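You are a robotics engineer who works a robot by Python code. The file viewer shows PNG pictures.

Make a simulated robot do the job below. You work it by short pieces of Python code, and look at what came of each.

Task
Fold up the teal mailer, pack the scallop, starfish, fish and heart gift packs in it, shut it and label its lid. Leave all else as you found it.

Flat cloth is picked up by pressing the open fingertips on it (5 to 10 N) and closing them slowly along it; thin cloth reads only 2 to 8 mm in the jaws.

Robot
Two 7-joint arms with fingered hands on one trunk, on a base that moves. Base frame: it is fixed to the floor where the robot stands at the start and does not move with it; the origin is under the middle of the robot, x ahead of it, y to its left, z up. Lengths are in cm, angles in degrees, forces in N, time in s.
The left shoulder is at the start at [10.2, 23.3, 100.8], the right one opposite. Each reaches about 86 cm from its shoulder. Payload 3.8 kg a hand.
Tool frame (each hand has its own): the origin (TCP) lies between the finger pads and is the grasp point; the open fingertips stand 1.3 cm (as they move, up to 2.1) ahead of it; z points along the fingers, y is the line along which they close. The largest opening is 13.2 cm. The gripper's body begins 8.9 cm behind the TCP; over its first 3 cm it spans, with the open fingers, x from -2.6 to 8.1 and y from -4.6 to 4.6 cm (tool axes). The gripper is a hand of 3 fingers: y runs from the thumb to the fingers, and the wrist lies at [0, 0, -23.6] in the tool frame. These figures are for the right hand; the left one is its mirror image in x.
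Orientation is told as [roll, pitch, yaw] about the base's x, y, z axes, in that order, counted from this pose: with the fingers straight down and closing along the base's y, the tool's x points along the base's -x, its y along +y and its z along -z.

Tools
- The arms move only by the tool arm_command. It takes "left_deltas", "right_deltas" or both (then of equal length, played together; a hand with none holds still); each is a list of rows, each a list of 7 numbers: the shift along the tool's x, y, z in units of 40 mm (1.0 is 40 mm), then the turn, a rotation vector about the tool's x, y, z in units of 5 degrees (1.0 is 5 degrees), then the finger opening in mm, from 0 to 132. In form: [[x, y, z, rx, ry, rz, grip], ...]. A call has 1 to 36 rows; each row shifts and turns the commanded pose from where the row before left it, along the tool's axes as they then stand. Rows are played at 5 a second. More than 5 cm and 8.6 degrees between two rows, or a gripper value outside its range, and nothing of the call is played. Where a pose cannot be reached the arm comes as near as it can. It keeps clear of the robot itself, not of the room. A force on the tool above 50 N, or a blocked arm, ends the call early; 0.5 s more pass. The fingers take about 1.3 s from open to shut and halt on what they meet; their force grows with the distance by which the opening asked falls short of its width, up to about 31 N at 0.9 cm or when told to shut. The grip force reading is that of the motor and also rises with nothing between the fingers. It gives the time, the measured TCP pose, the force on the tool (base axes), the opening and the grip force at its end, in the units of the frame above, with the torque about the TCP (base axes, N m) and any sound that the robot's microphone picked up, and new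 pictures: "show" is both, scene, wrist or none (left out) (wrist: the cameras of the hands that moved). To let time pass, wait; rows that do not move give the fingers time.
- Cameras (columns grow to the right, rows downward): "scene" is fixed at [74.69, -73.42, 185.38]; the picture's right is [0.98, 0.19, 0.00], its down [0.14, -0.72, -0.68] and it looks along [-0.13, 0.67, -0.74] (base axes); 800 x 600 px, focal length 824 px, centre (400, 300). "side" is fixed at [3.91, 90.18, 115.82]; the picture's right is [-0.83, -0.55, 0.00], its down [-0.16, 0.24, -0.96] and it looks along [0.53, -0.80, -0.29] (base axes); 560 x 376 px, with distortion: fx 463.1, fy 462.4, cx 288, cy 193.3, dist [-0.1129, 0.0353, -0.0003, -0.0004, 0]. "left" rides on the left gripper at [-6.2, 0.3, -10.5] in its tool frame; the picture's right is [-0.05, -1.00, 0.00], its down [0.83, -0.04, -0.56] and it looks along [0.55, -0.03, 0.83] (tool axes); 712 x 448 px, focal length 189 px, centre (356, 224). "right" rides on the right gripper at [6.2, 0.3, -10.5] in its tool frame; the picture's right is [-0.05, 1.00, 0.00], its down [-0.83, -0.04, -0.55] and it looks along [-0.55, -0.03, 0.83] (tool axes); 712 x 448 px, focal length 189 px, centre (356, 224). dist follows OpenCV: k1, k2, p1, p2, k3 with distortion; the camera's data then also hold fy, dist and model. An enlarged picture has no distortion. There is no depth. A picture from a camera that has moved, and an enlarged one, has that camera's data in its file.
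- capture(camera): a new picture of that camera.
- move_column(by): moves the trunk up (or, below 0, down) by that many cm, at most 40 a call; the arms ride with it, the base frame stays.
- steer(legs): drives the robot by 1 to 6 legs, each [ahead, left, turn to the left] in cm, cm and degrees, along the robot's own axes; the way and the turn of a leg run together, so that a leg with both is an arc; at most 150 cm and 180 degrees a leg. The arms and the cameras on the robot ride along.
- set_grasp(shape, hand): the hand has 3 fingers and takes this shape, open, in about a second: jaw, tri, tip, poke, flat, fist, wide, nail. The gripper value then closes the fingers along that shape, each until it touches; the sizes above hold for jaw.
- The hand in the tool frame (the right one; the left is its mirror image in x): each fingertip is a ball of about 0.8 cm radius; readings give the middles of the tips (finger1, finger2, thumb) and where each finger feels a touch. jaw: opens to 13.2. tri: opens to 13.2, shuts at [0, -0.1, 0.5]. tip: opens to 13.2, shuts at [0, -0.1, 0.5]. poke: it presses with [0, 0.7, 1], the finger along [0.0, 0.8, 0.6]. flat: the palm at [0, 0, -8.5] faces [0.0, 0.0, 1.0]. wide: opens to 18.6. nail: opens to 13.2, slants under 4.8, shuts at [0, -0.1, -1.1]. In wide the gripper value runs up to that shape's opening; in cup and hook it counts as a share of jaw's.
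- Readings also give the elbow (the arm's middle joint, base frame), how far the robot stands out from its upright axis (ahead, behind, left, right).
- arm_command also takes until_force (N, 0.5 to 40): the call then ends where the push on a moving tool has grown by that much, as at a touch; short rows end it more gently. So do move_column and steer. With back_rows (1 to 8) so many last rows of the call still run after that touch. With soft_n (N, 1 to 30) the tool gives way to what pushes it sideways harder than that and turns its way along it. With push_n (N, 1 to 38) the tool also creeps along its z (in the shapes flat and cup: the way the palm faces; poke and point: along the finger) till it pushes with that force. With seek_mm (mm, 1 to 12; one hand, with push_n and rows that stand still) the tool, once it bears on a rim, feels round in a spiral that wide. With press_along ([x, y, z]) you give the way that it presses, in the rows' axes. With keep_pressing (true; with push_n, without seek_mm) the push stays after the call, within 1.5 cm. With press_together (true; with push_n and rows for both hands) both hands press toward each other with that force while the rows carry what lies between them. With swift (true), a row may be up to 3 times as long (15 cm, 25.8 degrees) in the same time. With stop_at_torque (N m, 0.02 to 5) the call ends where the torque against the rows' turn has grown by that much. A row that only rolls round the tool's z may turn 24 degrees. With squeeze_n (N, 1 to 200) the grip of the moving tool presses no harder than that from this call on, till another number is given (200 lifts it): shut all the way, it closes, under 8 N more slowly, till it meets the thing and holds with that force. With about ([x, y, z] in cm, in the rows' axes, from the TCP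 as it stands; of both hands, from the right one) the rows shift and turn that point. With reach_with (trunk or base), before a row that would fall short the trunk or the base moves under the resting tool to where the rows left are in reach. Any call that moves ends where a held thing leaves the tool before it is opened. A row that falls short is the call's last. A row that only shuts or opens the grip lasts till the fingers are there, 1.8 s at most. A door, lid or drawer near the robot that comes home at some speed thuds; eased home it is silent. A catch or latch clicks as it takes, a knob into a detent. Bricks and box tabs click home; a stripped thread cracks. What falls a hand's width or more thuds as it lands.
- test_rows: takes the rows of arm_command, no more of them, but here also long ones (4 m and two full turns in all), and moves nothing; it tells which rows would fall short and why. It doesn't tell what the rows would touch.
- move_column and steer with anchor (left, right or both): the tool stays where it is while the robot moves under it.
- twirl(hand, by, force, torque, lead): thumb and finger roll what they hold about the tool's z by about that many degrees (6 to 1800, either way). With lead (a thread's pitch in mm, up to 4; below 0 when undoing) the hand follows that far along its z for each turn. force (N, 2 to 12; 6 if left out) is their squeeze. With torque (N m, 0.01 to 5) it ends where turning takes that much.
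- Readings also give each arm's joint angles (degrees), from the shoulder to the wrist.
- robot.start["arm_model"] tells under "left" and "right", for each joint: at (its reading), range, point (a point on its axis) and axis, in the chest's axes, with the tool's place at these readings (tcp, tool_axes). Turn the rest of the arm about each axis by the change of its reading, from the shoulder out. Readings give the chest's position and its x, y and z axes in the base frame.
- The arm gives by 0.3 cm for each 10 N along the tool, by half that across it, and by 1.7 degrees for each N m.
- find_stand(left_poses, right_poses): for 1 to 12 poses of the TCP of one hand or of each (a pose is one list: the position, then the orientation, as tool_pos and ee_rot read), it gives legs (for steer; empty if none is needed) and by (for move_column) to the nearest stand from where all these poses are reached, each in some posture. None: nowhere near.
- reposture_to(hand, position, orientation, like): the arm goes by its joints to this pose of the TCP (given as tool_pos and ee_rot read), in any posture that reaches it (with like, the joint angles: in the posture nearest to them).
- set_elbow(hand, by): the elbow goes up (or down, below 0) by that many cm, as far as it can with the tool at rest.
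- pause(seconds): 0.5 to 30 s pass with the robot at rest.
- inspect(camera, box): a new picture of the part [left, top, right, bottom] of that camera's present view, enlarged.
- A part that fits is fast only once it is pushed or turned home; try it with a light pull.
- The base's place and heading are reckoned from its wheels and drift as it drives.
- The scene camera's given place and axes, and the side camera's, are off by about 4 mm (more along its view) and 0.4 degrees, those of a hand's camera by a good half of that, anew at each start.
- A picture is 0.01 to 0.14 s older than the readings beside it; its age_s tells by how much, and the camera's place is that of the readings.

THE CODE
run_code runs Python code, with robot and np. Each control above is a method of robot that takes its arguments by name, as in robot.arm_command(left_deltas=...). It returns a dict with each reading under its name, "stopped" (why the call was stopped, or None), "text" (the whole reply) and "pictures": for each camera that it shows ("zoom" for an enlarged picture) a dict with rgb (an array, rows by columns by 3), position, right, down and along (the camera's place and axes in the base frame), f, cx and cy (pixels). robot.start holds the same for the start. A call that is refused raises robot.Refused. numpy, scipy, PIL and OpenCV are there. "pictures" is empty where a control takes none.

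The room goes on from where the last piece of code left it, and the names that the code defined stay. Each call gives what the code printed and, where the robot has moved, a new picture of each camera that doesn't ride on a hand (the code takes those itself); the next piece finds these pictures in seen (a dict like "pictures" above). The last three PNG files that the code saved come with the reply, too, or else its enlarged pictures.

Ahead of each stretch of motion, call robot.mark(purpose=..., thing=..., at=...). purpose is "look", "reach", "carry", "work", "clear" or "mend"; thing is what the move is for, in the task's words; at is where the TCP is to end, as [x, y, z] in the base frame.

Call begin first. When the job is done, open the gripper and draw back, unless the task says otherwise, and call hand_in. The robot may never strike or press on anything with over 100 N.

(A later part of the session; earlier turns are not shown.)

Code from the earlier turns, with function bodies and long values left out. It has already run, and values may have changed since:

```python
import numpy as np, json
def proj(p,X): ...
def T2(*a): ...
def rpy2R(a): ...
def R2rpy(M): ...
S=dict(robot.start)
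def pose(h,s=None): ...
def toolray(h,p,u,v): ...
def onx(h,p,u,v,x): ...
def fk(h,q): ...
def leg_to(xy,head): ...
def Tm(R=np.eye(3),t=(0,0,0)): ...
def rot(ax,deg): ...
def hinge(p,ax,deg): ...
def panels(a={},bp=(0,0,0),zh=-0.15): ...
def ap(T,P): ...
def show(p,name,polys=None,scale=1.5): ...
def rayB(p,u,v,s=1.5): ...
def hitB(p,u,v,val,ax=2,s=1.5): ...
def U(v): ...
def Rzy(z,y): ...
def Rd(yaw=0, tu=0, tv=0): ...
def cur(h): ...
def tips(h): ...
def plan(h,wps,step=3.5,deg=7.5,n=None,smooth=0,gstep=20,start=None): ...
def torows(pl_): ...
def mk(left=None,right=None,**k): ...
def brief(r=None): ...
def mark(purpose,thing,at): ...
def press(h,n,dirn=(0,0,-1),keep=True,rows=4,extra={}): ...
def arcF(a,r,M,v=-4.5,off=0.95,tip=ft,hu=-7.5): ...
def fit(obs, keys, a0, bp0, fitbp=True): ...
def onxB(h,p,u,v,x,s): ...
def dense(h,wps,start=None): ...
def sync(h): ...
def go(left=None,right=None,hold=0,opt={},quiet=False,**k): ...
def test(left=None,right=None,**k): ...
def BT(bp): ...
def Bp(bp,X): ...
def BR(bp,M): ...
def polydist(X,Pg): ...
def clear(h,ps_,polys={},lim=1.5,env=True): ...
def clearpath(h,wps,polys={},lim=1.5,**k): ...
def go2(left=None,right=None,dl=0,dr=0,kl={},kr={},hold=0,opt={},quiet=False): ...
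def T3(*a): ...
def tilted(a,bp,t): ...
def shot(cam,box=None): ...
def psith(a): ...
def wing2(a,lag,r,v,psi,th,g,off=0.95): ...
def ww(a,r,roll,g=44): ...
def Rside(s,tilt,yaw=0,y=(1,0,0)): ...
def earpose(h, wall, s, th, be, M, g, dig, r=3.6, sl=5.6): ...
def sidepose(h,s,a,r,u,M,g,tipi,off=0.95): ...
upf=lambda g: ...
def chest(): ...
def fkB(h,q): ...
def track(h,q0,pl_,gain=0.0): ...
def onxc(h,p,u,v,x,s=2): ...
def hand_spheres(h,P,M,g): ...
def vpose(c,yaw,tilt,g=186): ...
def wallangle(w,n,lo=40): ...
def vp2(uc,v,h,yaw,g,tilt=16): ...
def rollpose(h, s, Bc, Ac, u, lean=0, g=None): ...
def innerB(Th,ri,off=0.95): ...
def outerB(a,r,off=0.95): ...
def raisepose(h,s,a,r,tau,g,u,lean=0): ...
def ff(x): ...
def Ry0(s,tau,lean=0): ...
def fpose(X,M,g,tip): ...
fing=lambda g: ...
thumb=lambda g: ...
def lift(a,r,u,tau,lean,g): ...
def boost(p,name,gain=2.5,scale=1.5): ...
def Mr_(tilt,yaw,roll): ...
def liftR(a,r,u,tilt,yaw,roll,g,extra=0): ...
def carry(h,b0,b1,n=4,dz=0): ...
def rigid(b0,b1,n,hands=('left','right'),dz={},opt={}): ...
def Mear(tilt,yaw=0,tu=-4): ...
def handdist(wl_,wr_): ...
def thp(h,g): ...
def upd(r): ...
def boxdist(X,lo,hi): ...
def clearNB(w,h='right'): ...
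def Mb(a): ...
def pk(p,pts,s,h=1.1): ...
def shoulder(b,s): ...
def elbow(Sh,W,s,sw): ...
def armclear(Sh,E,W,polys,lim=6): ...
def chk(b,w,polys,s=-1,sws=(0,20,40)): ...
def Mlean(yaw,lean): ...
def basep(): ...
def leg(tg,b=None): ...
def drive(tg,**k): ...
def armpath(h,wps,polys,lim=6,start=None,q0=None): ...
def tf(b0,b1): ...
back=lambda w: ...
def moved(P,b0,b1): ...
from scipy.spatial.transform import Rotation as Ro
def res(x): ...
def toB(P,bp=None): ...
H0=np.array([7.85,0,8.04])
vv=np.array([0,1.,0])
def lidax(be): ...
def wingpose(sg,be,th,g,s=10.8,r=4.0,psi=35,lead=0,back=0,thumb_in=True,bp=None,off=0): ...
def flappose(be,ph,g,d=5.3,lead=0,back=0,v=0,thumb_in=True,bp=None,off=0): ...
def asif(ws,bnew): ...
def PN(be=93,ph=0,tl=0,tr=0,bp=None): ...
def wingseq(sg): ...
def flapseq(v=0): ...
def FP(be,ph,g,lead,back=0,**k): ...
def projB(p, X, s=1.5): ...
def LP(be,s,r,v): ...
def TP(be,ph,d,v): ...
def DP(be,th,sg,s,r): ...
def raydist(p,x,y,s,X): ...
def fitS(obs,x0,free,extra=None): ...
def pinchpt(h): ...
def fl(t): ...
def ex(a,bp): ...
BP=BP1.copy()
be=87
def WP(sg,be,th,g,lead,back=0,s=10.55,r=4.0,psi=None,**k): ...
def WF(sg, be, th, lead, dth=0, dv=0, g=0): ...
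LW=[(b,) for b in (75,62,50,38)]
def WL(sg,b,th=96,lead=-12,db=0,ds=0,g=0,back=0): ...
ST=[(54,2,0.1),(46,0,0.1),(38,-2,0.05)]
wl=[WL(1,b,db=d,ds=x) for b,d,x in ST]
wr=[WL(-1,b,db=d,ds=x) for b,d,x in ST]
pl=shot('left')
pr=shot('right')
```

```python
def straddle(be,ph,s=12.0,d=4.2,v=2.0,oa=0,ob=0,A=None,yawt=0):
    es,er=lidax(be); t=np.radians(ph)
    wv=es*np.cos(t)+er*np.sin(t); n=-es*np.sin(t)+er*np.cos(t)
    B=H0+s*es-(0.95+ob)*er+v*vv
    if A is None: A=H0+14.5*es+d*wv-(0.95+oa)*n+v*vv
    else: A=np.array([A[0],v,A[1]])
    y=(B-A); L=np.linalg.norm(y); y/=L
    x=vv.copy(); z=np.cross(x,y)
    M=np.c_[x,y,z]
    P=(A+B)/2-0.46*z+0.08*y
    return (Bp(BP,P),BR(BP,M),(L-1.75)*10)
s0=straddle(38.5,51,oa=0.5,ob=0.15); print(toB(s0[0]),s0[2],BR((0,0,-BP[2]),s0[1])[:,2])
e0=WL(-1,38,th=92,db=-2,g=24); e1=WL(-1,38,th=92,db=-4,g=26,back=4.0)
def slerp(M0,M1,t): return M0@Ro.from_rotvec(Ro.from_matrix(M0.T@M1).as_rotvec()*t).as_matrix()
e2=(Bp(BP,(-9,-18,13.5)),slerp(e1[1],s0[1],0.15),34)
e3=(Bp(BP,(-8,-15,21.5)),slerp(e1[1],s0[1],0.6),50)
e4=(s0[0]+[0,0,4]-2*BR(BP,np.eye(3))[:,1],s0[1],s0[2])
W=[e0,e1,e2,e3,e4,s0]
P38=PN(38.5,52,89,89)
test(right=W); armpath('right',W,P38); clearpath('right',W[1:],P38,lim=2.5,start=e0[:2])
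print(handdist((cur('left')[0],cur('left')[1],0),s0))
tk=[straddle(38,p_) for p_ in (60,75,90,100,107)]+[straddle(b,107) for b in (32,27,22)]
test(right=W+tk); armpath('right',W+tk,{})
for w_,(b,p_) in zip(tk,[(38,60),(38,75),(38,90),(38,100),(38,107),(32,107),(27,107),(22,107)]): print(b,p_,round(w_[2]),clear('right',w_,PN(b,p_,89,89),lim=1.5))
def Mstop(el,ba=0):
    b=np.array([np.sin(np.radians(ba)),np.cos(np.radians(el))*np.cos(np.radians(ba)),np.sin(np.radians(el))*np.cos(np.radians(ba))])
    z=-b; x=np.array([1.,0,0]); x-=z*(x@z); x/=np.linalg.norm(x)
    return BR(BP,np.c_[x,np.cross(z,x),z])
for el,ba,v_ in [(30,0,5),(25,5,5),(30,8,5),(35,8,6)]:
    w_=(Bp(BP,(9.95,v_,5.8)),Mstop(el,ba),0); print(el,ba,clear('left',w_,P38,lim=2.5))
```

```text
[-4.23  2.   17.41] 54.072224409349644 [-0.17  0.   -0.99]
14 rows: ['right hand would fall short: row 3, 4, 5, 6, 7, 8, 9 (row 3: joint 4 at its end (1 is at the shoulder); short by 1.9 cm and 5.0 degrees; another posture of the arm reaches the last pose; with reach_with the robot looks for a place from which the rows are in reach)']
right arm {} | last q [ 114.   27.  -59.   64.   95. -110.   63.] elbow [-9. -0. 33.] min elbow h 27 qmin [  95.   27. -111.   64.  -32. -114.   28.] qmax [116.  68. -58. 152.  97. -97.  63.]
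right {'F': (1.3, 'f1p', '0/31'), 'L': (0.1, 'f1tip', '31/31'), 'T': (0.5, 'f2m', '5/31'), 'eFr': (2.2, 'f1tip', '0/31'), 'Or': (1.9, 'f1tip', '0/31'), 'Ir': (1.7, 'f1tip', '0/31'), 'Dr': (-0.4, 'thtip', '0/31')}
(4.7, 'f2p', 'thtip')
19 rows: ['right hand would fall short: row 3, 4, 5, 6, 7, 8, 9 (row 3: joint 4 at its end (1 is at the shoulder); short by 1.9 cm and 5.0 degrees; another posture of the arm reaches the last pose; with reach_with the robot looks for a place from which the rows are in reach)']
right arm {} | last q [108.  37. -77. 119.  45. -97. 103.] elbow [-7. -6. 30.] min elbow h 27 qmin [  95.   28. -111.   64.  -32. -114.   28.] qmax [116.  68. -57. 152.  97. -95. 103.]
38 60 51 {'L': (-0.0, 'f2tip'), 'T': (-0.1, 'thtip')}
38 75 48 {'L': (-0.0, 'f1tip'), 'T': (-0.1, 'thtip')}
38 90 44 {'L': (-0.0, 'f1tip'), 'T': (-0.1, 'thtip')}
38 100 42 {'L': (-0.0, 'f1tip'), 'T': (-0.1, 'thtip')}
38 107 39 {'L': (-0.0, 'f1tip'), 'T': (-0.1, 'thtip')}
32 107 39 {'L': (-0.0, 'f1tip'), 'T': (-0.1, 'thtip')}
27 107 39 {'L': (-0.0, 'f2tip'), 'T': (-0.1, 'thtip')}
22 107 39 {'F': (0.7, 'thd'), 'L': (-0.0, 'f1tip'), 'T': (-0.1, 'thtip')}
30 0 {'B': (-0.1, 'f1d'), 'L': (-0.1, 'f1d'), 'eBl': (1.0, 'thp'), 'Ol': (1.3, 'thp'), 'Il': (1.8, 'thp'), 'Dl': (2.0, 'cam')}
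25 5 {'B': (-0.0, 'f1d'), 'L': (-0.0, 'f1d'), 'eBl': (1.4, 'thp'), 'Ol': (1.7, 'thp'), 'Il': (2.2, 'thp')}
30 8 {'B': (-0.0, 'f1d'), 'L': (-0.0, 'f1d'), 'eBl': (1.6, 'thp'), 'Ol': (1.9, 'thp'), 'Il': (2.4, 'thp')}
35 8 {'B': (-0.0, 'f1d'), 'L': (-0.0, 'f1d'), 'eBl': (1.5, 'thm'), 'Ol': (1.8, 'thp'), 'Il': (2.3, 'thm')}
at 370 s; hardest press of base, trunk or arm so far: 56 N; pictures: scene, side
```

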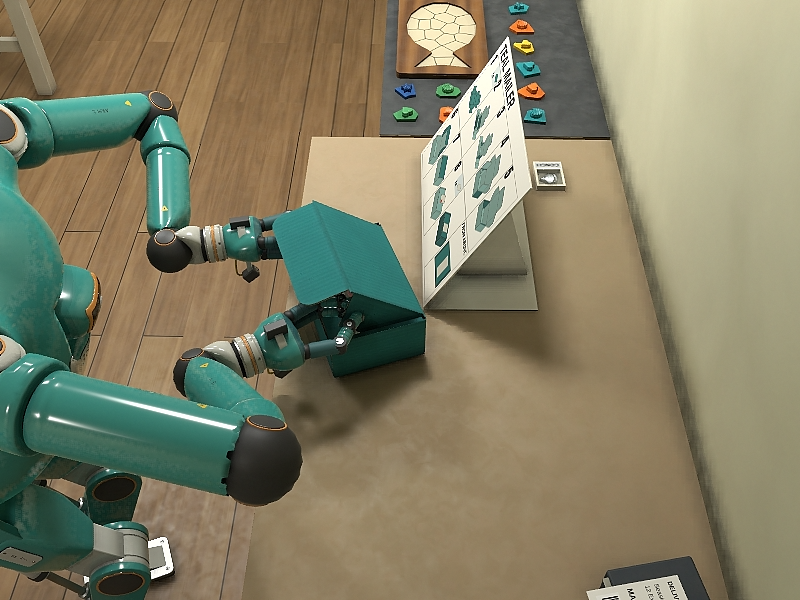

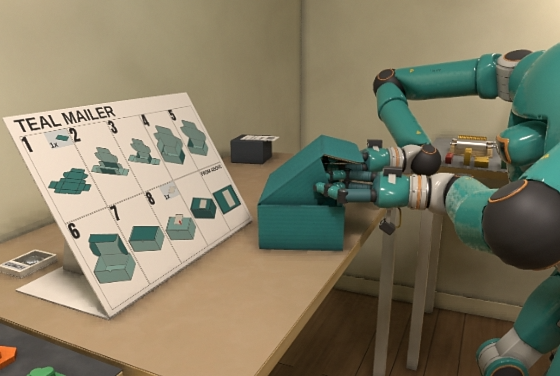

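```python
def straddle(be,ph,s=12.0,d=4.2,v=2.0,oa=0,ob=0,A=None,az=0):
    es,er=lidax(be); t=np.radians(ph)
    wv=es*np.cos(t)+er*np.sin(t); n=-es*np.sin(t)+er*np.cos(t)
    B=H0+s*es-(0.95+ob)*er+v*vv
    if A is None: A=H0+14.5*es+d*wv-(0.95+oa)*n+v*vv
    else: A=np.array([A[0],v,A[1]])
    y=(A-B); L=np.linalg.norm(y); y/=L
    x=-vv; z=np.cross(x,y)
    M=np.c_[x,y,z]
    P=(A+B)/2-0.46*z+0.08*y
    return (Bp(BP,P),BR(BP,M),(L-1.75)*10)
def Mae(sg,az,el,roll=0):
    # hand whose wrist lies toward the robot, az degrees outward and el up; camera underneath
    a,e=np.radians([az,el]); b=np.array([-np.cos(a)*np.cos(e),sg*np.sin(a)*np.cos(e),np.sin(e)])
    z=-b; y=np.array([-np.sin(a),-sg*np.cos(a),0]); M=np.c_[np.cross(y,z),y,z]
    return BR(BP,M@Ro.from_rotvec([0,0,np.radians(roll)]).as_matrix())
print(BR((0,0,-BP[2]),cur('right')[1]).round(2),BR((0,0,-BP[2]),Mae(-1,6,0)).round(2))
s0=straddle(38.5,51,oa=0.5,ob=0.15); print(toB(s0[0]),s0[2],BR((0,0,-BP[2]),s0[1])[:,2])
e0=(Bp(BP,(-3.5,-10.2,11.4)),Mae(-1,10,0),18); e1=(Bp(BP,(-6.9,-11.2,11.2)),Mae(-1,24,0),24)
e2=(Bp(BP,(-7,-16.5,12.5)),Mae(-1,50,12),32)
e3=(Bp(BP,(-5.5,-15.5,20.5)),Mae(-1,75,50),48)
e4=(Bp(BP,(-4.4,-3,21.3)),slerp(e3[1],s0[1],0.75),s0[2])
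W=[e0,e1,e2,e3,e4,s0]
test(right=W); armpath('right',W,P38); clearpath('right',W[1:],P38,lim=2.5,start=e0[:2]);clearpath('right',W[2:5],P38,lim=2.5,start=e1[:2])
print(handdist((cur('left')[0],cur('left')[1],0),s0))
tk=[straddle(38,p_) for p_ in (60,75,90,100,107)]+[straddle(b,107) for b in (32,27,22)]
test(right=W+tk); armpath('right',W+tk,{})
for w_,(b,p_) in zip(tk,[(38,60),(38,75),(38,90),(38,100),(38,107),(32,107),(27,107),(22,107)]): print(b,p_,round(w_[2]),clear('right',w_,PN(b,p_,89,89),lim=1.5))
```

```text
[[ 0.01 -0.14  0.99]
 [ 0.08  0.99  0.14]
 [-1.    0.08  0.02]] [[ 0.   -0.1   0.99]
 [ 0.    0.99  0.1 ]
 [-1.    0.    0.  ]]
[-4.39  2.   17.44] 54.072224409349644 [-0.17  0.   -0.99]
13 rows: ['right hand would fall short: row 8, 9, 10, 11, 12, 13 (row 8: joint 3, 5 at its end (1 is at the shoulder); short by 2.3 cm and 13.0 degrees; another posture of the arm reaches the last pose; with reach_with the robot looks for a place from which the rows are in reach)']
right arm {} | last q [ 155.   16. -149.   64. -182.  -75.  208.] elbow [-20.   6.  50.] min elbow h 28 qmin [  97.   16. -157.   64. -182.  -88.   31.] qmax [ 166.   97. -114.  138.  -37.  -13.  208.]
right {'F': (1.2, 'f1p', '0/28'), 'L': (0.0, 'thtip', '28/28'), 'T': (0.5, 'f2tip', '28/28'), 'eFr': (1.8, 'f1tip', '4/28'), 'Or': (1.4, 'f1tip', '4/28'), 'Ir': (1.4, 'f1tip', '4/28'), 'Dr': (-0.6, 'thtip', '0/28')}
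right {'F': (1.2, 'f1d', '0/21'), 'T': (1.8, 'f2m', '1/21'), 'eFr': (1.6, 'f1tip', '0/21'), 'Or': (1.3, 'f1tip', '0/21'), 'Ir': (1.2, 'f1tip', '0/21'), 'Dr': (0.6, 'f1tip', '0/21')}
(4.0, 'f2p', 'f2tip')
17 rows: ['right hand would fall short: row 7, 8, 9, 10, 11, 12, 13, 14, 15, 16, 17 (row 7: joint 3, 5 at its end (1 is at the shoulder); short by 1.0 cm and 6.0 degrees; another posture of the arm reaches the last pose; with reach_with the robot looks for a place from which the rows are in reach)']
right arm {} | last q [ 184.  -16. -158.  117. -176.   10.  229.] elbow [-41.  15.  50.] min elbow h 28 qmin [  97.  -16. -159.   66. -183.  -88.   31.] qmax [ 184.   97. -114.  138.  -37.   10.  229.]
38 60 51 {'L': (-0.1, 'thtip'), 'T': (-0.0, 'f2tip')}
38 75 48 {'L': (-0.1, 'thtip'), 'T': (-0.0, 'f1tip')}
38 90 44 {'L': (-0.2, 'thtip'), 'T': (-0.0, 'f2tip')}
38 100 42 {'L': (-0.2, 'thtip'), 'T': (-0.0, 'f1tip')}
38 107 39 {'L': (-0.2, 'thtip'), 'T': (-0.0, 'f2tip')}
32 107 39 {'L': (-0.2, 'thtip'), 'T': (-0.0, 'f2tip')}
27 107 39 {'L': (-0.2, 'thtip'), 'T': (-0.0, 'f2tip')}
22 107 39 {'F': (0.6, 'f2d'), 'L': (-0.2, 'thtip'), 'T': (-0.0, 'f1tip')}
at 370 s; hardest press of base, trunk or arm so far: 56 N; pictures: scene, side
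```

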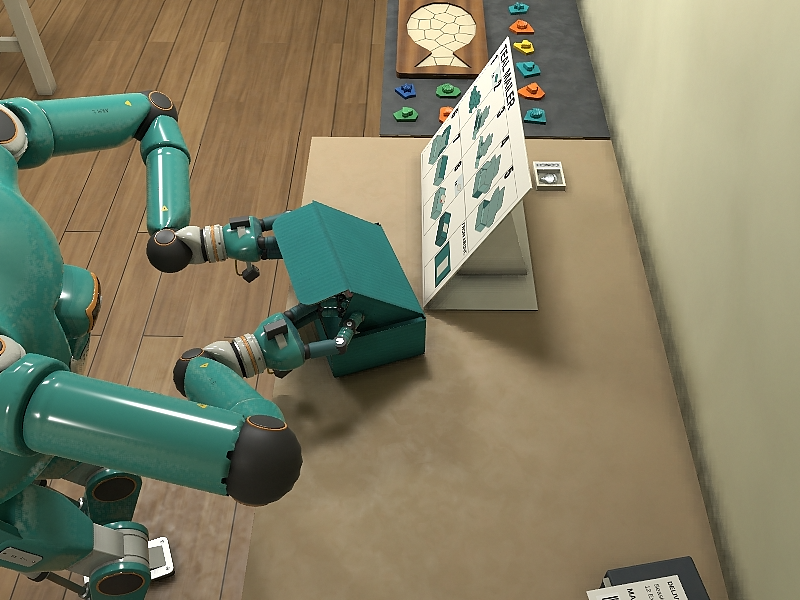

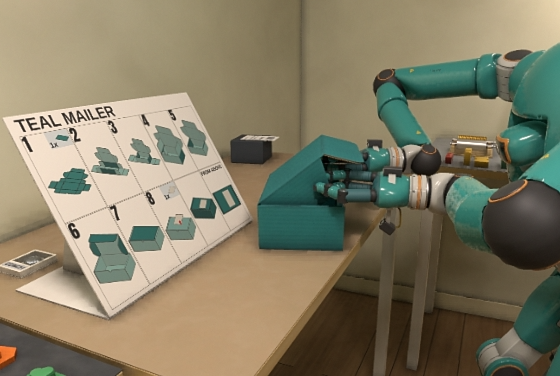

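```python
for (a2,l2,P2),(a25,l25,P25),(a3,l3,P3) in [((34,8,(-6.8,-16,12)),(38,35,(-3,-19,15)),(50,62,(-3,-16,21.5))),
     ((32,12,(-6.5,-16,12)),(30,40,(-2,-18.5,15.5)),(45,66,(-3,-15,21.5))),
     ((36,14,(-6.5,-16,12)),(36,42,(-3,-18,15.5)),(55,66,(-3.5,-14,21.5)))]:
    e2=(Bp(BP,P2),Mae(-1,a2,l2),28); e25=(Bp(BP,P25),Mae(-1,a25,l25),36); e3=(Bp(BP,P3),Mae(-1,a3,l3),46)
    e4=(Bp(BP,(-4.4,-2,21)),slerp(e3[1],s0[1],0.8),s0[2])
    W=[e0,e1,e2,e25,e3,e4,s0]
    test(right=W+tk); armpath('right',W,P38); clearpath('right',W[2:6],P38,lim=2.5,start=e1[:2]); print()
```

```text
17 rows: ['every row is in reach']
right arm {} | last q [ 158.   10. -160.   64.   10.   75.   21.] elbow [-22.   8.  50.] min elbow h 28 qmin [  97.   10. -174.   64.  -54.  -88.   10.] qmax [ 176.   93. -114.  138.   22.   75.   46.]
right {'F': (1.2, 'f1d', '0/23'), 'T': (1.9, 'f2m', '0/23'), 'eFr': (1.6, 'f1tip', '0/23'), 'Or': (1.2, 'f1tip', '1/23'), 'Ir': (1.2, 'f1tip', '0/23'), 'Dr': (0.6, 'f1tip', '0/23')}

18 rows: ['every row is in reach']
right arm {} | last q [ 160.    1. -175.   64.   27.   78.   11.] elbow [-25.  12.  49.] min elbow h 28 qmin [  97.    1. -187.   64.  -46.  -88.   -6.] qmax [ 177.   91. -114.  139.   55.   78.   40.]
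right {'F': (1.2, 'f1d', '0/22'), 'T': (1.8, 'f2m', '1/22'), 'eFr': (1.6, 'f1tip', '0/22'), 'Or': (1.2, 'f1tip', '1/22'), 'Ir': (1.2, 'f1tip', '0/22'), 'Dr': (0.6, 'f1tip', '0/22')}

17 rows: ['every row is in reach']
right arm {} | last q [ 159.    7. -165.   64.   16.   76.   17.] elbow [-23.  10.  50.] min elbow h 28 qmin [  97.    7. -176.   64.  -47.  -88.    5.] qmax [ 176.   92. -114.  138.   33.   76.   42.]
right {'F': (1.2, 'f1d', '0/22'), 'T': (1.8, 'f2m', '1/22'), 'eFr': (1.6, 'f1tip', '0/22'), 'Or': (1.2, 'f1tip', '1/22'), 'Ir': (1.2, 'f1tip', '0/22'), 'Dr': (0.6, 'f1tip', '0/22'), 'L': (2.3, 'f2tip', '11/22')}
at 370 s; hardest press of base, trunk or arm so far: 56 N; pictures: scene, side
```

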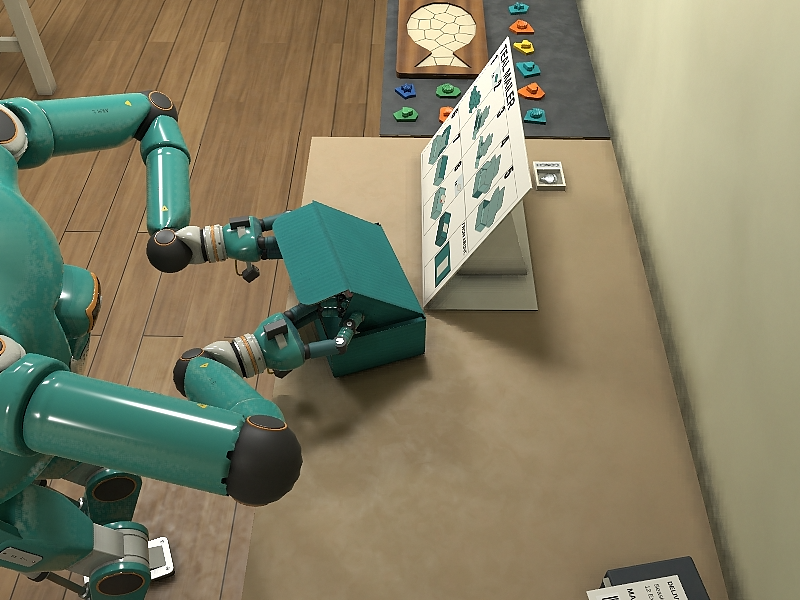

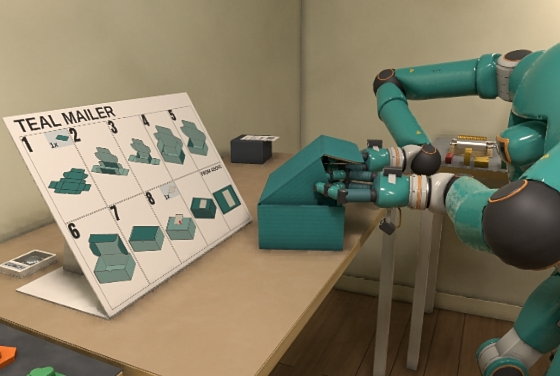

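```python
q0=np.array(S['right_joint angles'],float)
def ev(W,show_=False):
    pl_=plan('right',W,step=4,deg=10)
    tr=track('right',q0,pl_); Q=np.array([t[0] for t in tr])
    if show_: print(Q.round(0))
    return Q
for (a2,l2,P2),(a25,l25,P25),(a3,l3,P3) in [((26,2,(-6.6,-16.5,11.6)),(12,22,(1,-18.5,14)),(15,58,(-1,-15,21.5))),
     ((26,2,(-6.6,-16.5,11.6)),(8,15,(1,-18.5,16)),(5,50,(-1,-14,22))),
     ((26,2,(-6.6,-16.5,11.6)),(15,10,(-1,-18.5,17)),(10,40,(-1,-12,23))),
     ((26,2,(-6.6,-16.5,11.6)),(18,30,(0,-18.5,14)),(20,64,(-1.5,-15,21)))]:
    e2=(Bp(BP,P2),Mae(-1,a2,l2),26); e25=(Bp(BP,P25),Mae(-1,a25,l25),34); e3=(Bp(BP,P3),Mae(-1,a3,l3),46)
    e4=(Bp(BP,(-4.2,-1,20.8)),slerp(e3[1],s0[1],0.8),s0[2])
    W=[e0,e1,e2,e25,e3,e4,s0]
    Q=ev(W); print(Q[-1].round(0),'maxq4',Q[:,3].max().round(0),'q6',Q[:,5].max().round(0),'q3min',Q[:,2].min().round(0))
    test(right=W+tk); clearpath('right',W[2:6],P38,lim=2.0,start=e1[:2]); print()
```

```text
[ 138.   31. -107.   65.  134.  -85. -128.] maxq4 138.0 q6 -39.0 q3min -135.0
20 rows: ['every row is in reach']
right {'F': (1.2, 'f1d', '0/27'), 'T': (1.9, 'f2m', '0/27'), 'eFr': (1.5, 'f1d', '1/27'), 'Or': (1.1, 'f1tip', '1/27'), 'Ir': (1.1, 'f1d', '1/27'), 'Dr': (0.6, 'f1tip', '0/27'), 'L': (1.7, 'f1m', '12/27')}

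[ 134.   31.  -99.   65.  128.  -89. -125.] maxq4 138.0 q6 -52.0 q3min -121.0
21 rows: ['every row is in reach']
right {'F': (1.2, 'f1d', '0/29'), 'T': (1.8, 'f1m', '12/29'), 'eFr': (1.5, 'f1d', '1/29'), 'Or': (1.1, 'f1tip', '1/29'), 'Ir': (1.1, 'f1d', '1/29'), 'Dr': (0.6, 'f1tip', '0/29'), 'L': (1.4, 'f1m', '12/29')}

[ 136.   31. -104.   65.  132.  -87. -127.] maxq4 139.0 q6 -42.0 q3min -122.0
20 rows: ['every row is in reach']
right {'F': (1.2, 'f1d', '0/28'), 'T': (1.8, 'f1m', '12/28'), 'eFr': (1.5, 'f1d', '1/28'), 'Or': (1.1, 'f1tip', '1/28'), 'Ir': (1.1, 'f1d', '1/28'), 'Dr': (0.6, 'f1tip', '0/28'), 'L': (1.6, 'f1m', '11/28')}

[ 142.   29. -116.   65.  143.  -81. -133.] maxq4 139.0 q6 -23.0 q3min -154.0
20 rows: ['every row is in reach']
right {'F': (1.2, 'f1d', '0/25'), 'T': (1.9, 'f2m', '0/25'), 'eFr': (1.5, 'f1d', '1/25'), 'Or': (1.1, 'f1tip', '1/25'), 'Ir': (1.1, 'f1d', '1/25'), 'Dr': (0.6, 'f1tip', '0/25'), 'L': (1.9, 'f1m', '12/25')}
at 370 s; hardest press of base, trunk or arm so far: 56 N; pictures: scene, side
```

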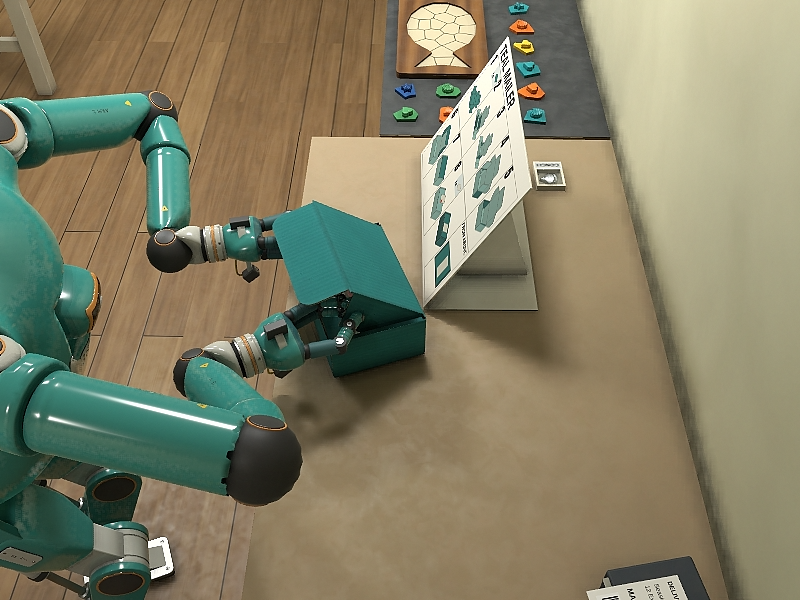

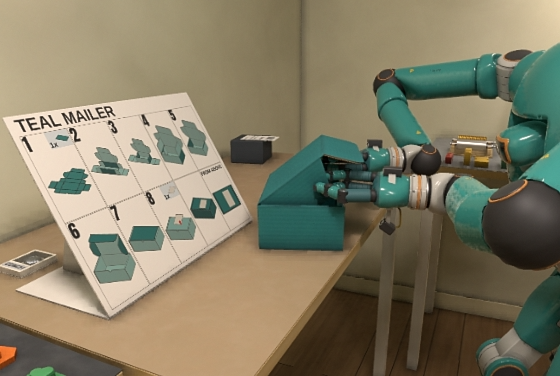

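```python
e0=(Bp(BP,(-3.5,-10.3,11.4)),Mae(-1,9,0),20); e1=(Bp(BP,(-7.2,-11.2,11.4)),Mae(-1,19,0),24)
e2=(Bp(BP,(-7.0,-17,11.8)),Mae(-1,24,2),26); e25=(Bp(BP,(-0.3,-19.2,16)),Mae(-1,10,14),34); e3=(Bp(BP,(-1.5,-14,22.7)),Mae(-1,5,48),46)
e4=(Bp(BP,(-4.2,0,20.6)),slerp(e3[1],s0[1],0.85),s0[2])
W=[e0,e1,e2,e25,e3,e4]
Q=ev(W+[s0]); print(Q[-1].round(0),'maxq4',Q[:,3].max().round(0),'q6',Q[:,5].max().round(0),'q3min',Q[:,2].min().round(0))
test(right=W+[s0]+tk); clearpath('right',W[2:6],P38,lim=2.0,start=e1[:2])
mark('clear','teal mailer',e1[0])
r=go(right=[e0],hold=1,quiet=True); print(r['right_opening'],r['left_ft_force'],r['right_ft_force'])
r=go(right=[e1],step=1.2,opt=dict(until_force=4))
pr=shot('right'); show(pr,'r.png',P38)
```

```text
[ 134.   31. -100.   65.  128.  -88. -126.] maxq4 140.0 q6 -51.0 q3min -121.0
20 rows: ['every row is in reach']
right {'F': (1.4, 'f1d', '0/29'), 'T': (1.7, 'f2m', '0/29'), 'eFr': (1.7, 'f1d', '1/29'), 'Or': (1.3, 'f1tip', '1/29'), 'Ir': (1.3, 'f1d', '1/29'), 'Dr': (0.9, 'f1tip', '0/29'), 'L': (2.0, 'f1m', '12/29')}
1.4 [-1.6, 1.5, 1.6] [0.6, -0.3, -0.2]
right 4 rows; off by [ 0.07  0.27 -0.09] 0.2 deg
stopped: None
   left_touch: [[-1.11, 0.24, 0.41], [1.2, 0.21, 0.35], [0.07, -0.15, 0.51]]
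   right joints allow a turn about the tool's z of: [280.0, -220.0]
   hardest press of base, trunk or arm so far: 56 N
   stops so far: 1
left [-6.63 34.17 11.51] z [0.98 0.2  0.01] y [ 0.2  -0.98  0.08] F [-0.62  1.54  2.3 ] T [ 0.06 -0.01  0.02] open 0.0 gf 24.1 q [ 74  53 -82 132 -36 -91  12] elb [-37.61  57.8   16.59]
right [-3.   13.16 11.31] z [0.78 0.62 0.  ] y [-0.62  0.78  0.  ] F [ 0.26 -0.76  0.2 ] T [-0.01  0.01  0.01] open 2.3 gf 0.0 q [  97   64 -116  139  -41  -88   30] elb [ -8.91 -23.11  28.15]
at 373 s; hardest press of base, trunk or arm so far: 56 N; pictures: scene, side, r.png
```

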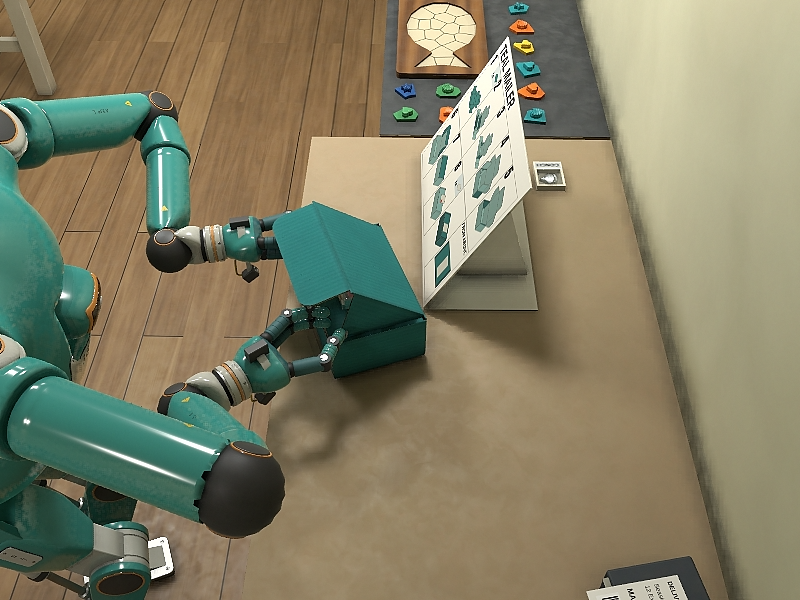

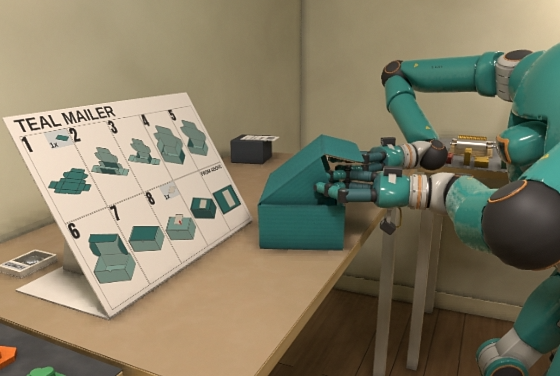

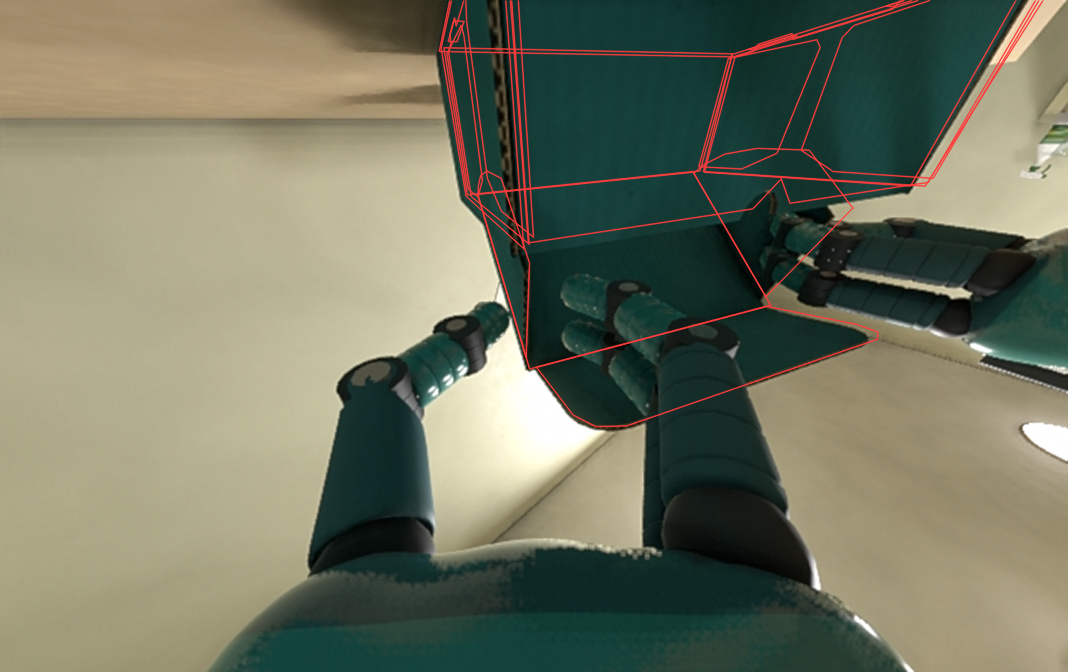

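```python
mark('reach','teal mailer',s0[0])
e2=(Bp(BP,(-7.2,-17.2,12.1)),Mae(-1,24,2),26)
r=go(right=[e2,e25,e3,e4],step=2.6,deg=7)
pr=shot('right'); show(pr,'r.png',P38); pl=shot('left'); show(pl,'l.png',P38)
```

```text
right 23 rows; off by [0.11 0.11 0.03] 0.1 deg
stopped: None
   left_touch: [[-1.11, 0.21, 0.42], [1.24, 0.2, 0.41], [0.0, -0.04, 0.52]]
   right joints allow a turn about the tool's z of: [300.0, -60.0]
   hardest press of base, trunk or arm so far: 56 N
   stops so far: 1
left [-6.64 34.18 11.48] z [0.98 0.2  0.01] y [ 0.2  -0.98  0.08] F [-0.65  0.84  2.4 ] T [ 0.08 -0.01  0.02] open 0.0 gf 25.1 q [ 74  53 -82 132 -36 -91  12] elb [-37.39  57.69  16.59]
right [-3.87 24.56 20.63] z [-0.09  0.07 -0.99] y [-0.99 -0.13  0.08] F [-0.16  0.23 -0.2 ] T [-0.05  0.02 -0.01] open 5.27 gf 0.1 q [ 137   41  -97   76  126  -82 -111] elb [-11.06  -5.82  45.28]
at 378 s; hardest press of base, trunk or arm so far: 56 N; pictures: scene, side, r.png, l.png
```

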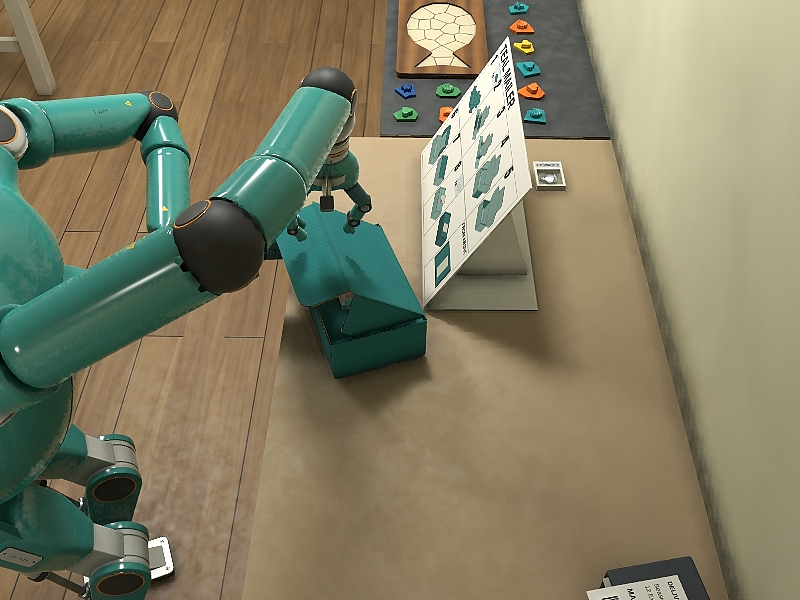

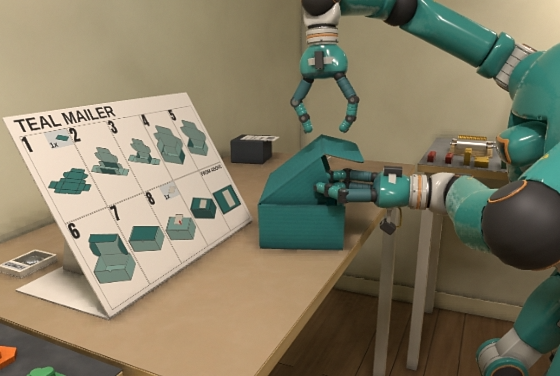

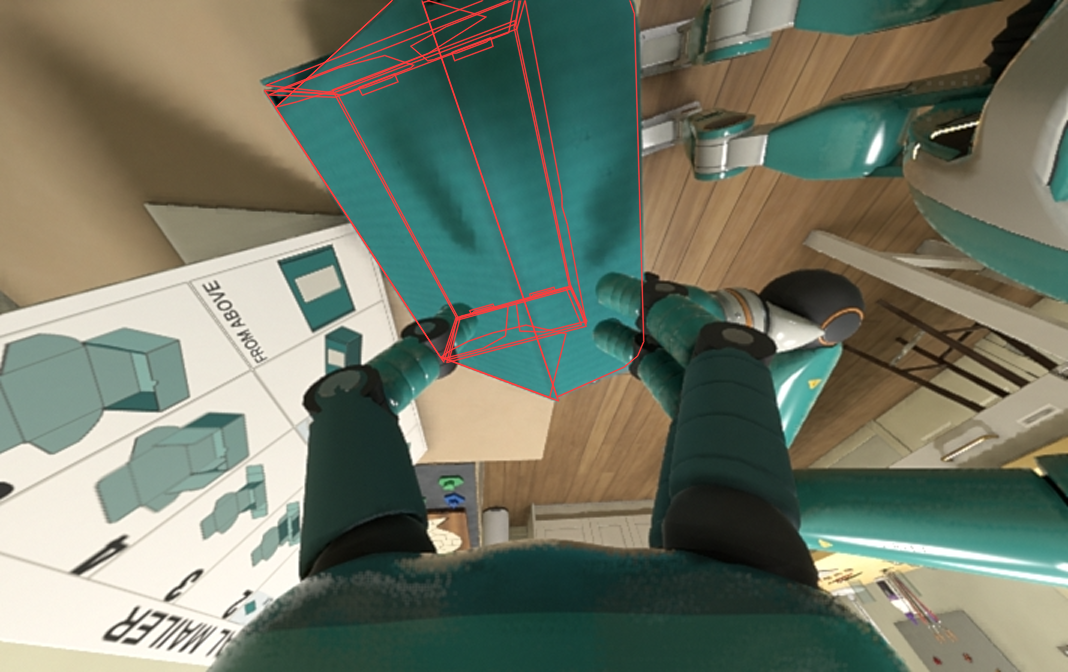

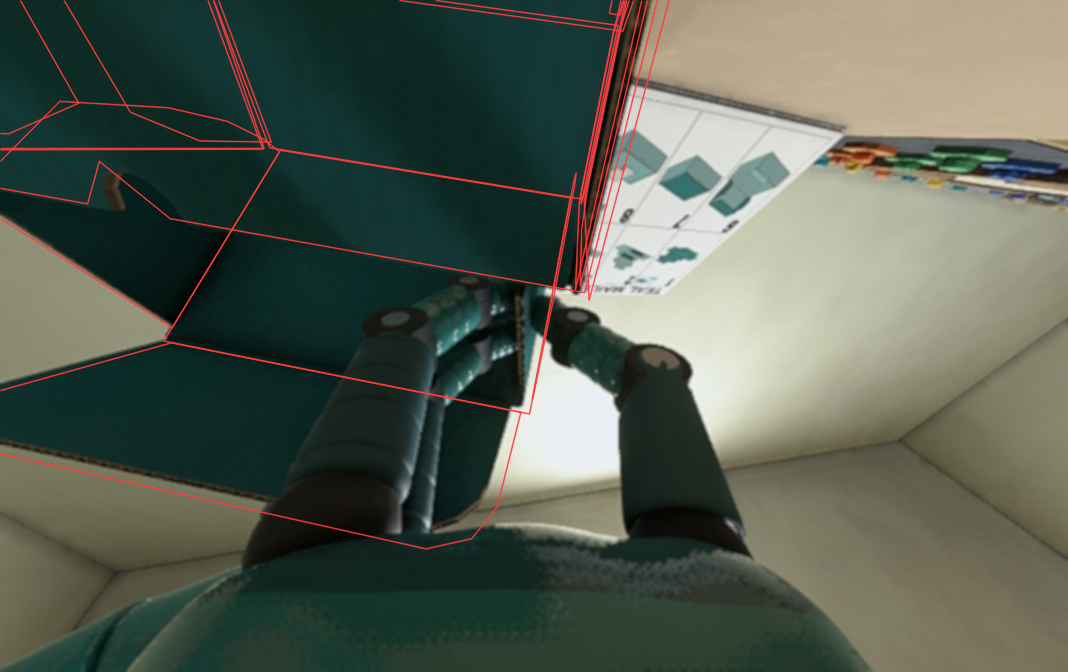

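```python
BP=np.r_[Bp(BP,(0,-0.25,0))[:2],BP[2]]; P38=PN(38.5,52,89,89)
q0l=np.array(S['left_joint angles'],float)
def evl(W):
    tr=track('left',q0l,plan('left',W,step=4,deg=10)); return np.array([t[0] for t in tr]),np.array([t[1] for t in tr])
Ms=Mstop(34,4)
l0=(Bp(BP,(-3.5,10.4,11.4)),Mae(1,9,0),20); l1=(Bp(BP,(-7.2,11.3,11.5)),Mae(1,19,0),24); l2=(Bp(BP,(-7.0,17.2,12.1)),Mae(1,22,4),16)
l5=(Bp(BP,(11.6,11,7.5)),Ms,0); l6=(Bp(BP,(10.6,5,5.8)),Ms,0)
for l3,l4 in [((Bp(BP,(2,19,13)),Mae(1,25,32,0),6),(Bp(BP,(9.5,17.5,10)),slerp(Mae(1,25,32),Ms,0.6),0)),
              ((Bp(BP,(2,19,13)),Mae(1,25,32,-25),6),(Bp(BP,(9.5,17.5,10)),slerp(Mae(1,25,32,-25),Ms,0.6),0)),
              ((Bp(BP,(2,19,13)),Mae(1,25,32,25),6),(Bp(BP,(9.5,17.5,10)),slerp(Mae(1,25,32,25),Ms,0.6),0))]:
    W=[l0,l1,l2,l3,l4,l5,l6]
    Q,E=evl(W); print(len(Q),Q[-1].round(0),'maxq4',Q[:,3].max().round(0),'q6',Q[:,5].max().round(0),'q3min',Q[:,2].min().round(0),E[-1].round(0),E[:,2].min())
    test(left=W); clearpath('left',W[2:],P38,lim=2.0,start=l1[:2]); armpath('left',W,P38); print()
```

```text
16 [101.  34. -90.  27. 162. -75. -94.] maxq4 143.0 q6 -16.0 q3min -115.0 [-25.  47.  25.] 17.476255061058893
13 rows: ['every row is in reach']
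left {'F': (1.5, 'f1d', '0/27'), 'T': (1.6, 'f2m', '0/27'), 'eFl': (1.8, 'f1tip', '0/27'), 'Ol': (1.4, 'f1d', '1/27'), 'Il': (1.4, 'f1tip', '0/27'), 'Dl': (0.9, 'f1tip', '0/27'), 'B': (0.6, 'f1d', '27/27'), 'L': (0.6, 'f1d', '27/27'), 'eBl': (1.2, 'f1tip', '22/27')}
left arm {} | last q [101.  34. -87.  27. 160. -75. -93.] elbow [-25.  47.  25.] min elbow h 19 qmin [  73.   33. -111.   18.  -41.  -85.  -96.] qmax [121.  87. -86. 143. 160. -20.  22.]

16 [100.  34. -83.  27. 155. -75. -92.] maxq4 143.0 q6 -17.0 q3min -108.0 [-25.  47.  25.] 17.456809319414162
13 rows: ['every row is in reach']
left {'F': (1.5, 'f1d', '0/26'), 'T': (1.6, 'f2m', '0/26'), 'eFl': (1.8, 'f1tip', '0/26'), 'Ol': (1.4, 'f1d', '1/26'), 'Il': (1.4, 'f1tip', '0/26'), 'Dl': (0.9, 'f1tip', '0/26'), 'B': (0.6, 'f1d', '26/26'), 'L': (0.6, 'f1d', '26/26'), 'eBl': (1.2, 'f1tip', '21/26')}
left arm {} | last q [100.  34. -83.  27. 155. -75. -92.] elbow [-25.  47.  25.] min elbow h 19 qmin [  73.   33. -111.   17.  -41.  -85.  -96.] qmax [119.  87. -82. 143. 155. -16.  24.]

19 [102.  34. -92.  27. 165. -74. -95.] maxq4 143.0 q6 -19.0 q3min -119.0 [-25.  47.  26.] 17.469381183110848
15 rows: ['every row is in reach']
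left {'F': (1.5, 'f1d', '0/30'), 'T': (1.6, 'f2m', '0/30'), 'eFl': (1.8, 'f1tip', '0/30'), 'Ol': (1.3, 'f1tip', '24/30'), 'Il': (1.4, 'f1tip', '0/30'), 'Dl': (0.9, 'f1tip', '0/30'), 'B': (0.6, 'f1d', '30/30'), 'eBl': (1.1, 'f1tip', '24/30'), 'L': (0.6, 'f1d', '30/30')}
left arm {} | last q [102.  34. -93.  27. 165. -74. -95.] elbow [-25.  47.  26.] min elbow h 19 qmin [  73.   33. -119.   17.  -41.  -85. -102.] qmax [128.  88. -86. 143. 165. -19.  21.]
at 378 s; hardest press of base, trunk or arm so far: 56 N; pictures: scene, side
```

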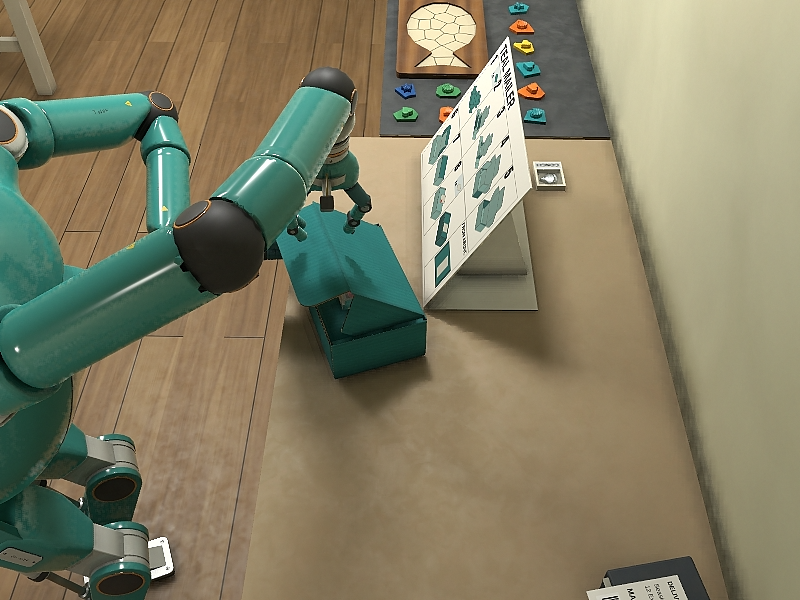

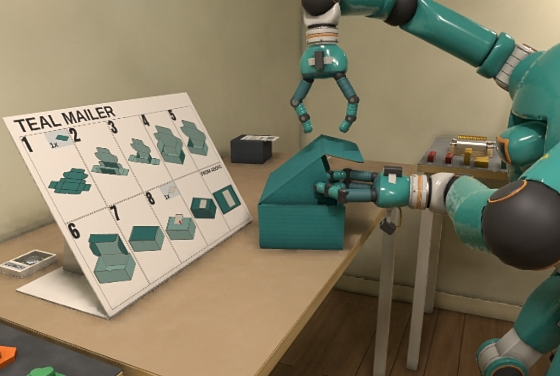

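```python
Ms=Mstop(40,0)
l3=(Bp(BP,(2,19,13)),Mae(1,25,34,-25),6); l4=(Bp(BP,(9.0,17.8,10.5)),slerp(l3[1],Ms,0.6),0)
l5=(Bp(BP,(11.2,12.5,8.0)),Ms,0); l6=(Bp(BP,(10.7,6.3,5.8)),Ms,0); l7=(Bp(BP,(9.5,6.3,5.8)),Ms,0)
WLs=[l0,l1,l2,l3,l4,l5,l6]
Q,E=evl(WLs+[l7]); print(len(Q),Q[-1].round(0),Q[:,3].min().round(0),Q[:,4].max().round(0))
test(left=WLs+[l7]); clearpath('left',WLs[2:],P38,lim=2.0,start=l1[:2]); print(clear('left',(Bp(BP,(9.9,6.3,5.8)),Ms,0),P38,lim=2))
VR=3.0
s0=straddle(38.5,51,oa=0.5,ob=0.05,v=VR)
print(handdist((cur('left')[0],cur('left')[1],0),s0),handdist(l1,s0),handdist(l3,s0),handdist(l7,s0))
mark('reach','teal mailer',s0[0])
r=go(right=[s0],step=1.0,opt=dict(until_force=2.5))
print(toB(tips('right')[0]),toB(tips('right')[2]))
```

```text
15 [103.  46. -91.  50. 154. -60. -85.] 41.0 155.0
12 rows: ['every row is in reach']
left {'F': (1.5, 'f1d', '0/25'), 'T': (1.6, 'f2m', '0/25'), 'eFl': (1.8, 'f1tip', '0/25'), 'Ol': (1.4, 'f1d', '1/25'), 'Il': (1.4, 'f1tip', '0/25'), 'Dl': (0.9, 'f1tip', '0/25'), 'B': (0.7, 'f1m', '25/25'), 'eBl': (1.1, 'f1tip', '21/25'), 'L': (0.7, 'f1m', '25/25')}
{'B': (-0.1, 'f1m'), 'L': (-0.1, 'f1m'), 'eBl': (1.0, 'thm'), 'Ol': (1.2, 'thm'), 'Il': (1.8, 'thm')}
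(3.5, 'f2p', 'f2tip') (4.9, 'f2m', 'f2tip') (11.4, 'f1p', 'thtip') (8.9, 'f1p', 'thm')
right 5 rows; off by [0.12 0.11 0.07] 0.1 deg
stopped: None
   left_touch: [[-1.04, 0.06, 0.4], [1.24, 0.17, 0.44], [-0.03, -0.18, 0.53]]
   right joints allow a turn about the tool's z of: [310.0, -50.0]
   hardest press of base, trunk or arm so far: 56 N
   stops so far: 1
left [-6.63 34.17 11.47] z [0.98 0.2  0.01] y [ 0.2  -0.98  0.08] F [-0.86  1.38  0.6 ] T [ 0.07 -0.03  0.06] open 0.0 gf 25.1 q [ 73  53 -82 132 -36 -91  12] elb [-37.28  57.81  16.8 ]
right [-4.99 27.08 17.47] z [-0.17 -0.06 -0.98] y [-0.93 -0.33  0.18] F [ 0.44 -0.39  1.1 ] T [0.03 0.01 0.01] open 5.27 gf 0.0 q [ 132   29  -97   62  127  -90 -126] elb [-11.52   0.65  41.86]
[-7.76  1.9  17.44] [-0.73  3.04 16.39]
at 380 s; hardest press of base, trunk or arm so far: 56 N; pictures: scene, side
```

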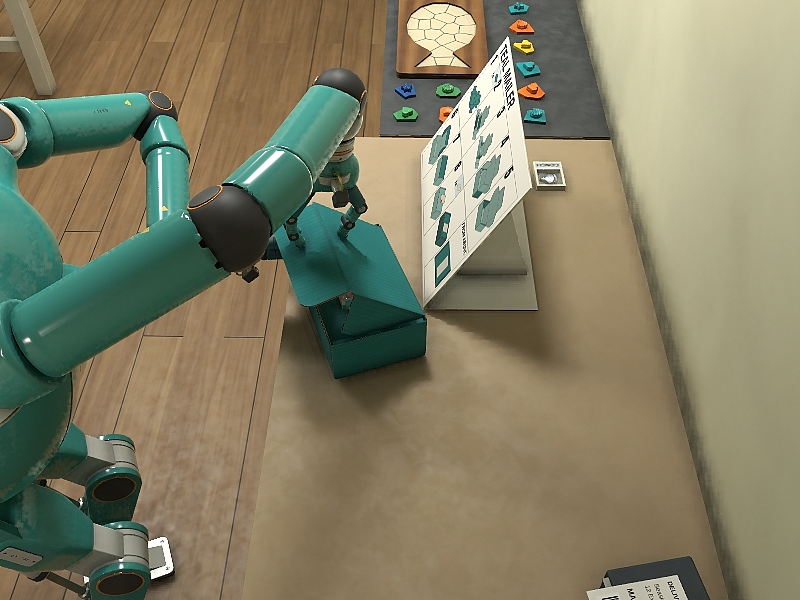

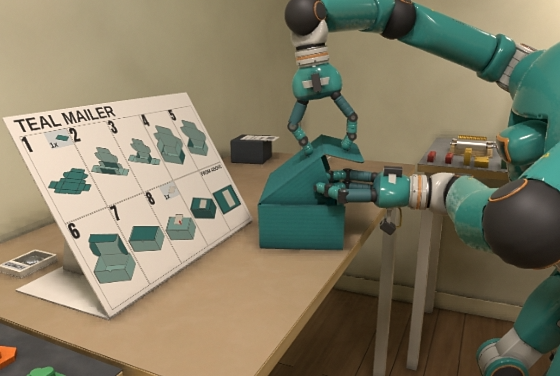

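```python
mark('clear','teal mailer',l1[0])
r=go(left=[(l0[0],l0[1],22)],hold=1,quiet=True); print(r['left_opening'],r['left_ft_force'],r['right_ft_force'])
r=go(left=[l1],step=1.2,opt=dict(until_force=4),quiet=True); print(r['stopped'],r['left_ft_force'],r['right_ft_force'])
if r['stopped'] is None:
    mark('reach','teal mailer',l7[0])
    r=go(left=[l2,l3,l4,l5],step=2.6,deg=7)
pr=shot('right'); show(pr,'r.png',P38); pl=shot('left'); show(pl,'l.png',P38)
```

```text
2.3 [0.0, -0.9, 0.0] [0.7, 0.0, 1.4]
None [-0.3, -0.2, 0.4] [0.7, 0.6, 0.3]
left 16 rows; off by [ 0.16 -0.13  0.18] 0.2 deg
stopped: None
   right_touch: [-, -, [0.0, -3.18, 1.12]]
   left joints allow a turn about the tool's z of: [90.0, -260.0]
   hardest press of base, trunk or arm so far: 56 N
   stops so far: 1
left [ 6.58 41.02  8.18] z [ 0.26 -0.72 -0.64] y [ 0.21 -0.61  0.77] F [-0.51  0.51  0.5 ] T [0.01 0.01 0.01] open 0.02 gf 25.2 q [ 99  47 -77  40 144 -73 -86] elb [-28.85  53.54  27.14]
right [-5.01 27.1  17.49] z [-0.17 -0.06 -0.98] y [-0.93 -0.33  0.18] F [ 1.63 -0.    0.6 ] T [ 0.01 -0.04 -0.01] open 5.28 gf 0.1 q [ 133   30  -97   62  127  -90 -125] elb [-11.58   0.45  41.98]
at 387 s; hardest press of base, trunk or arm so far: 56 N; pictures: scene, side, r.png, l.png
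```

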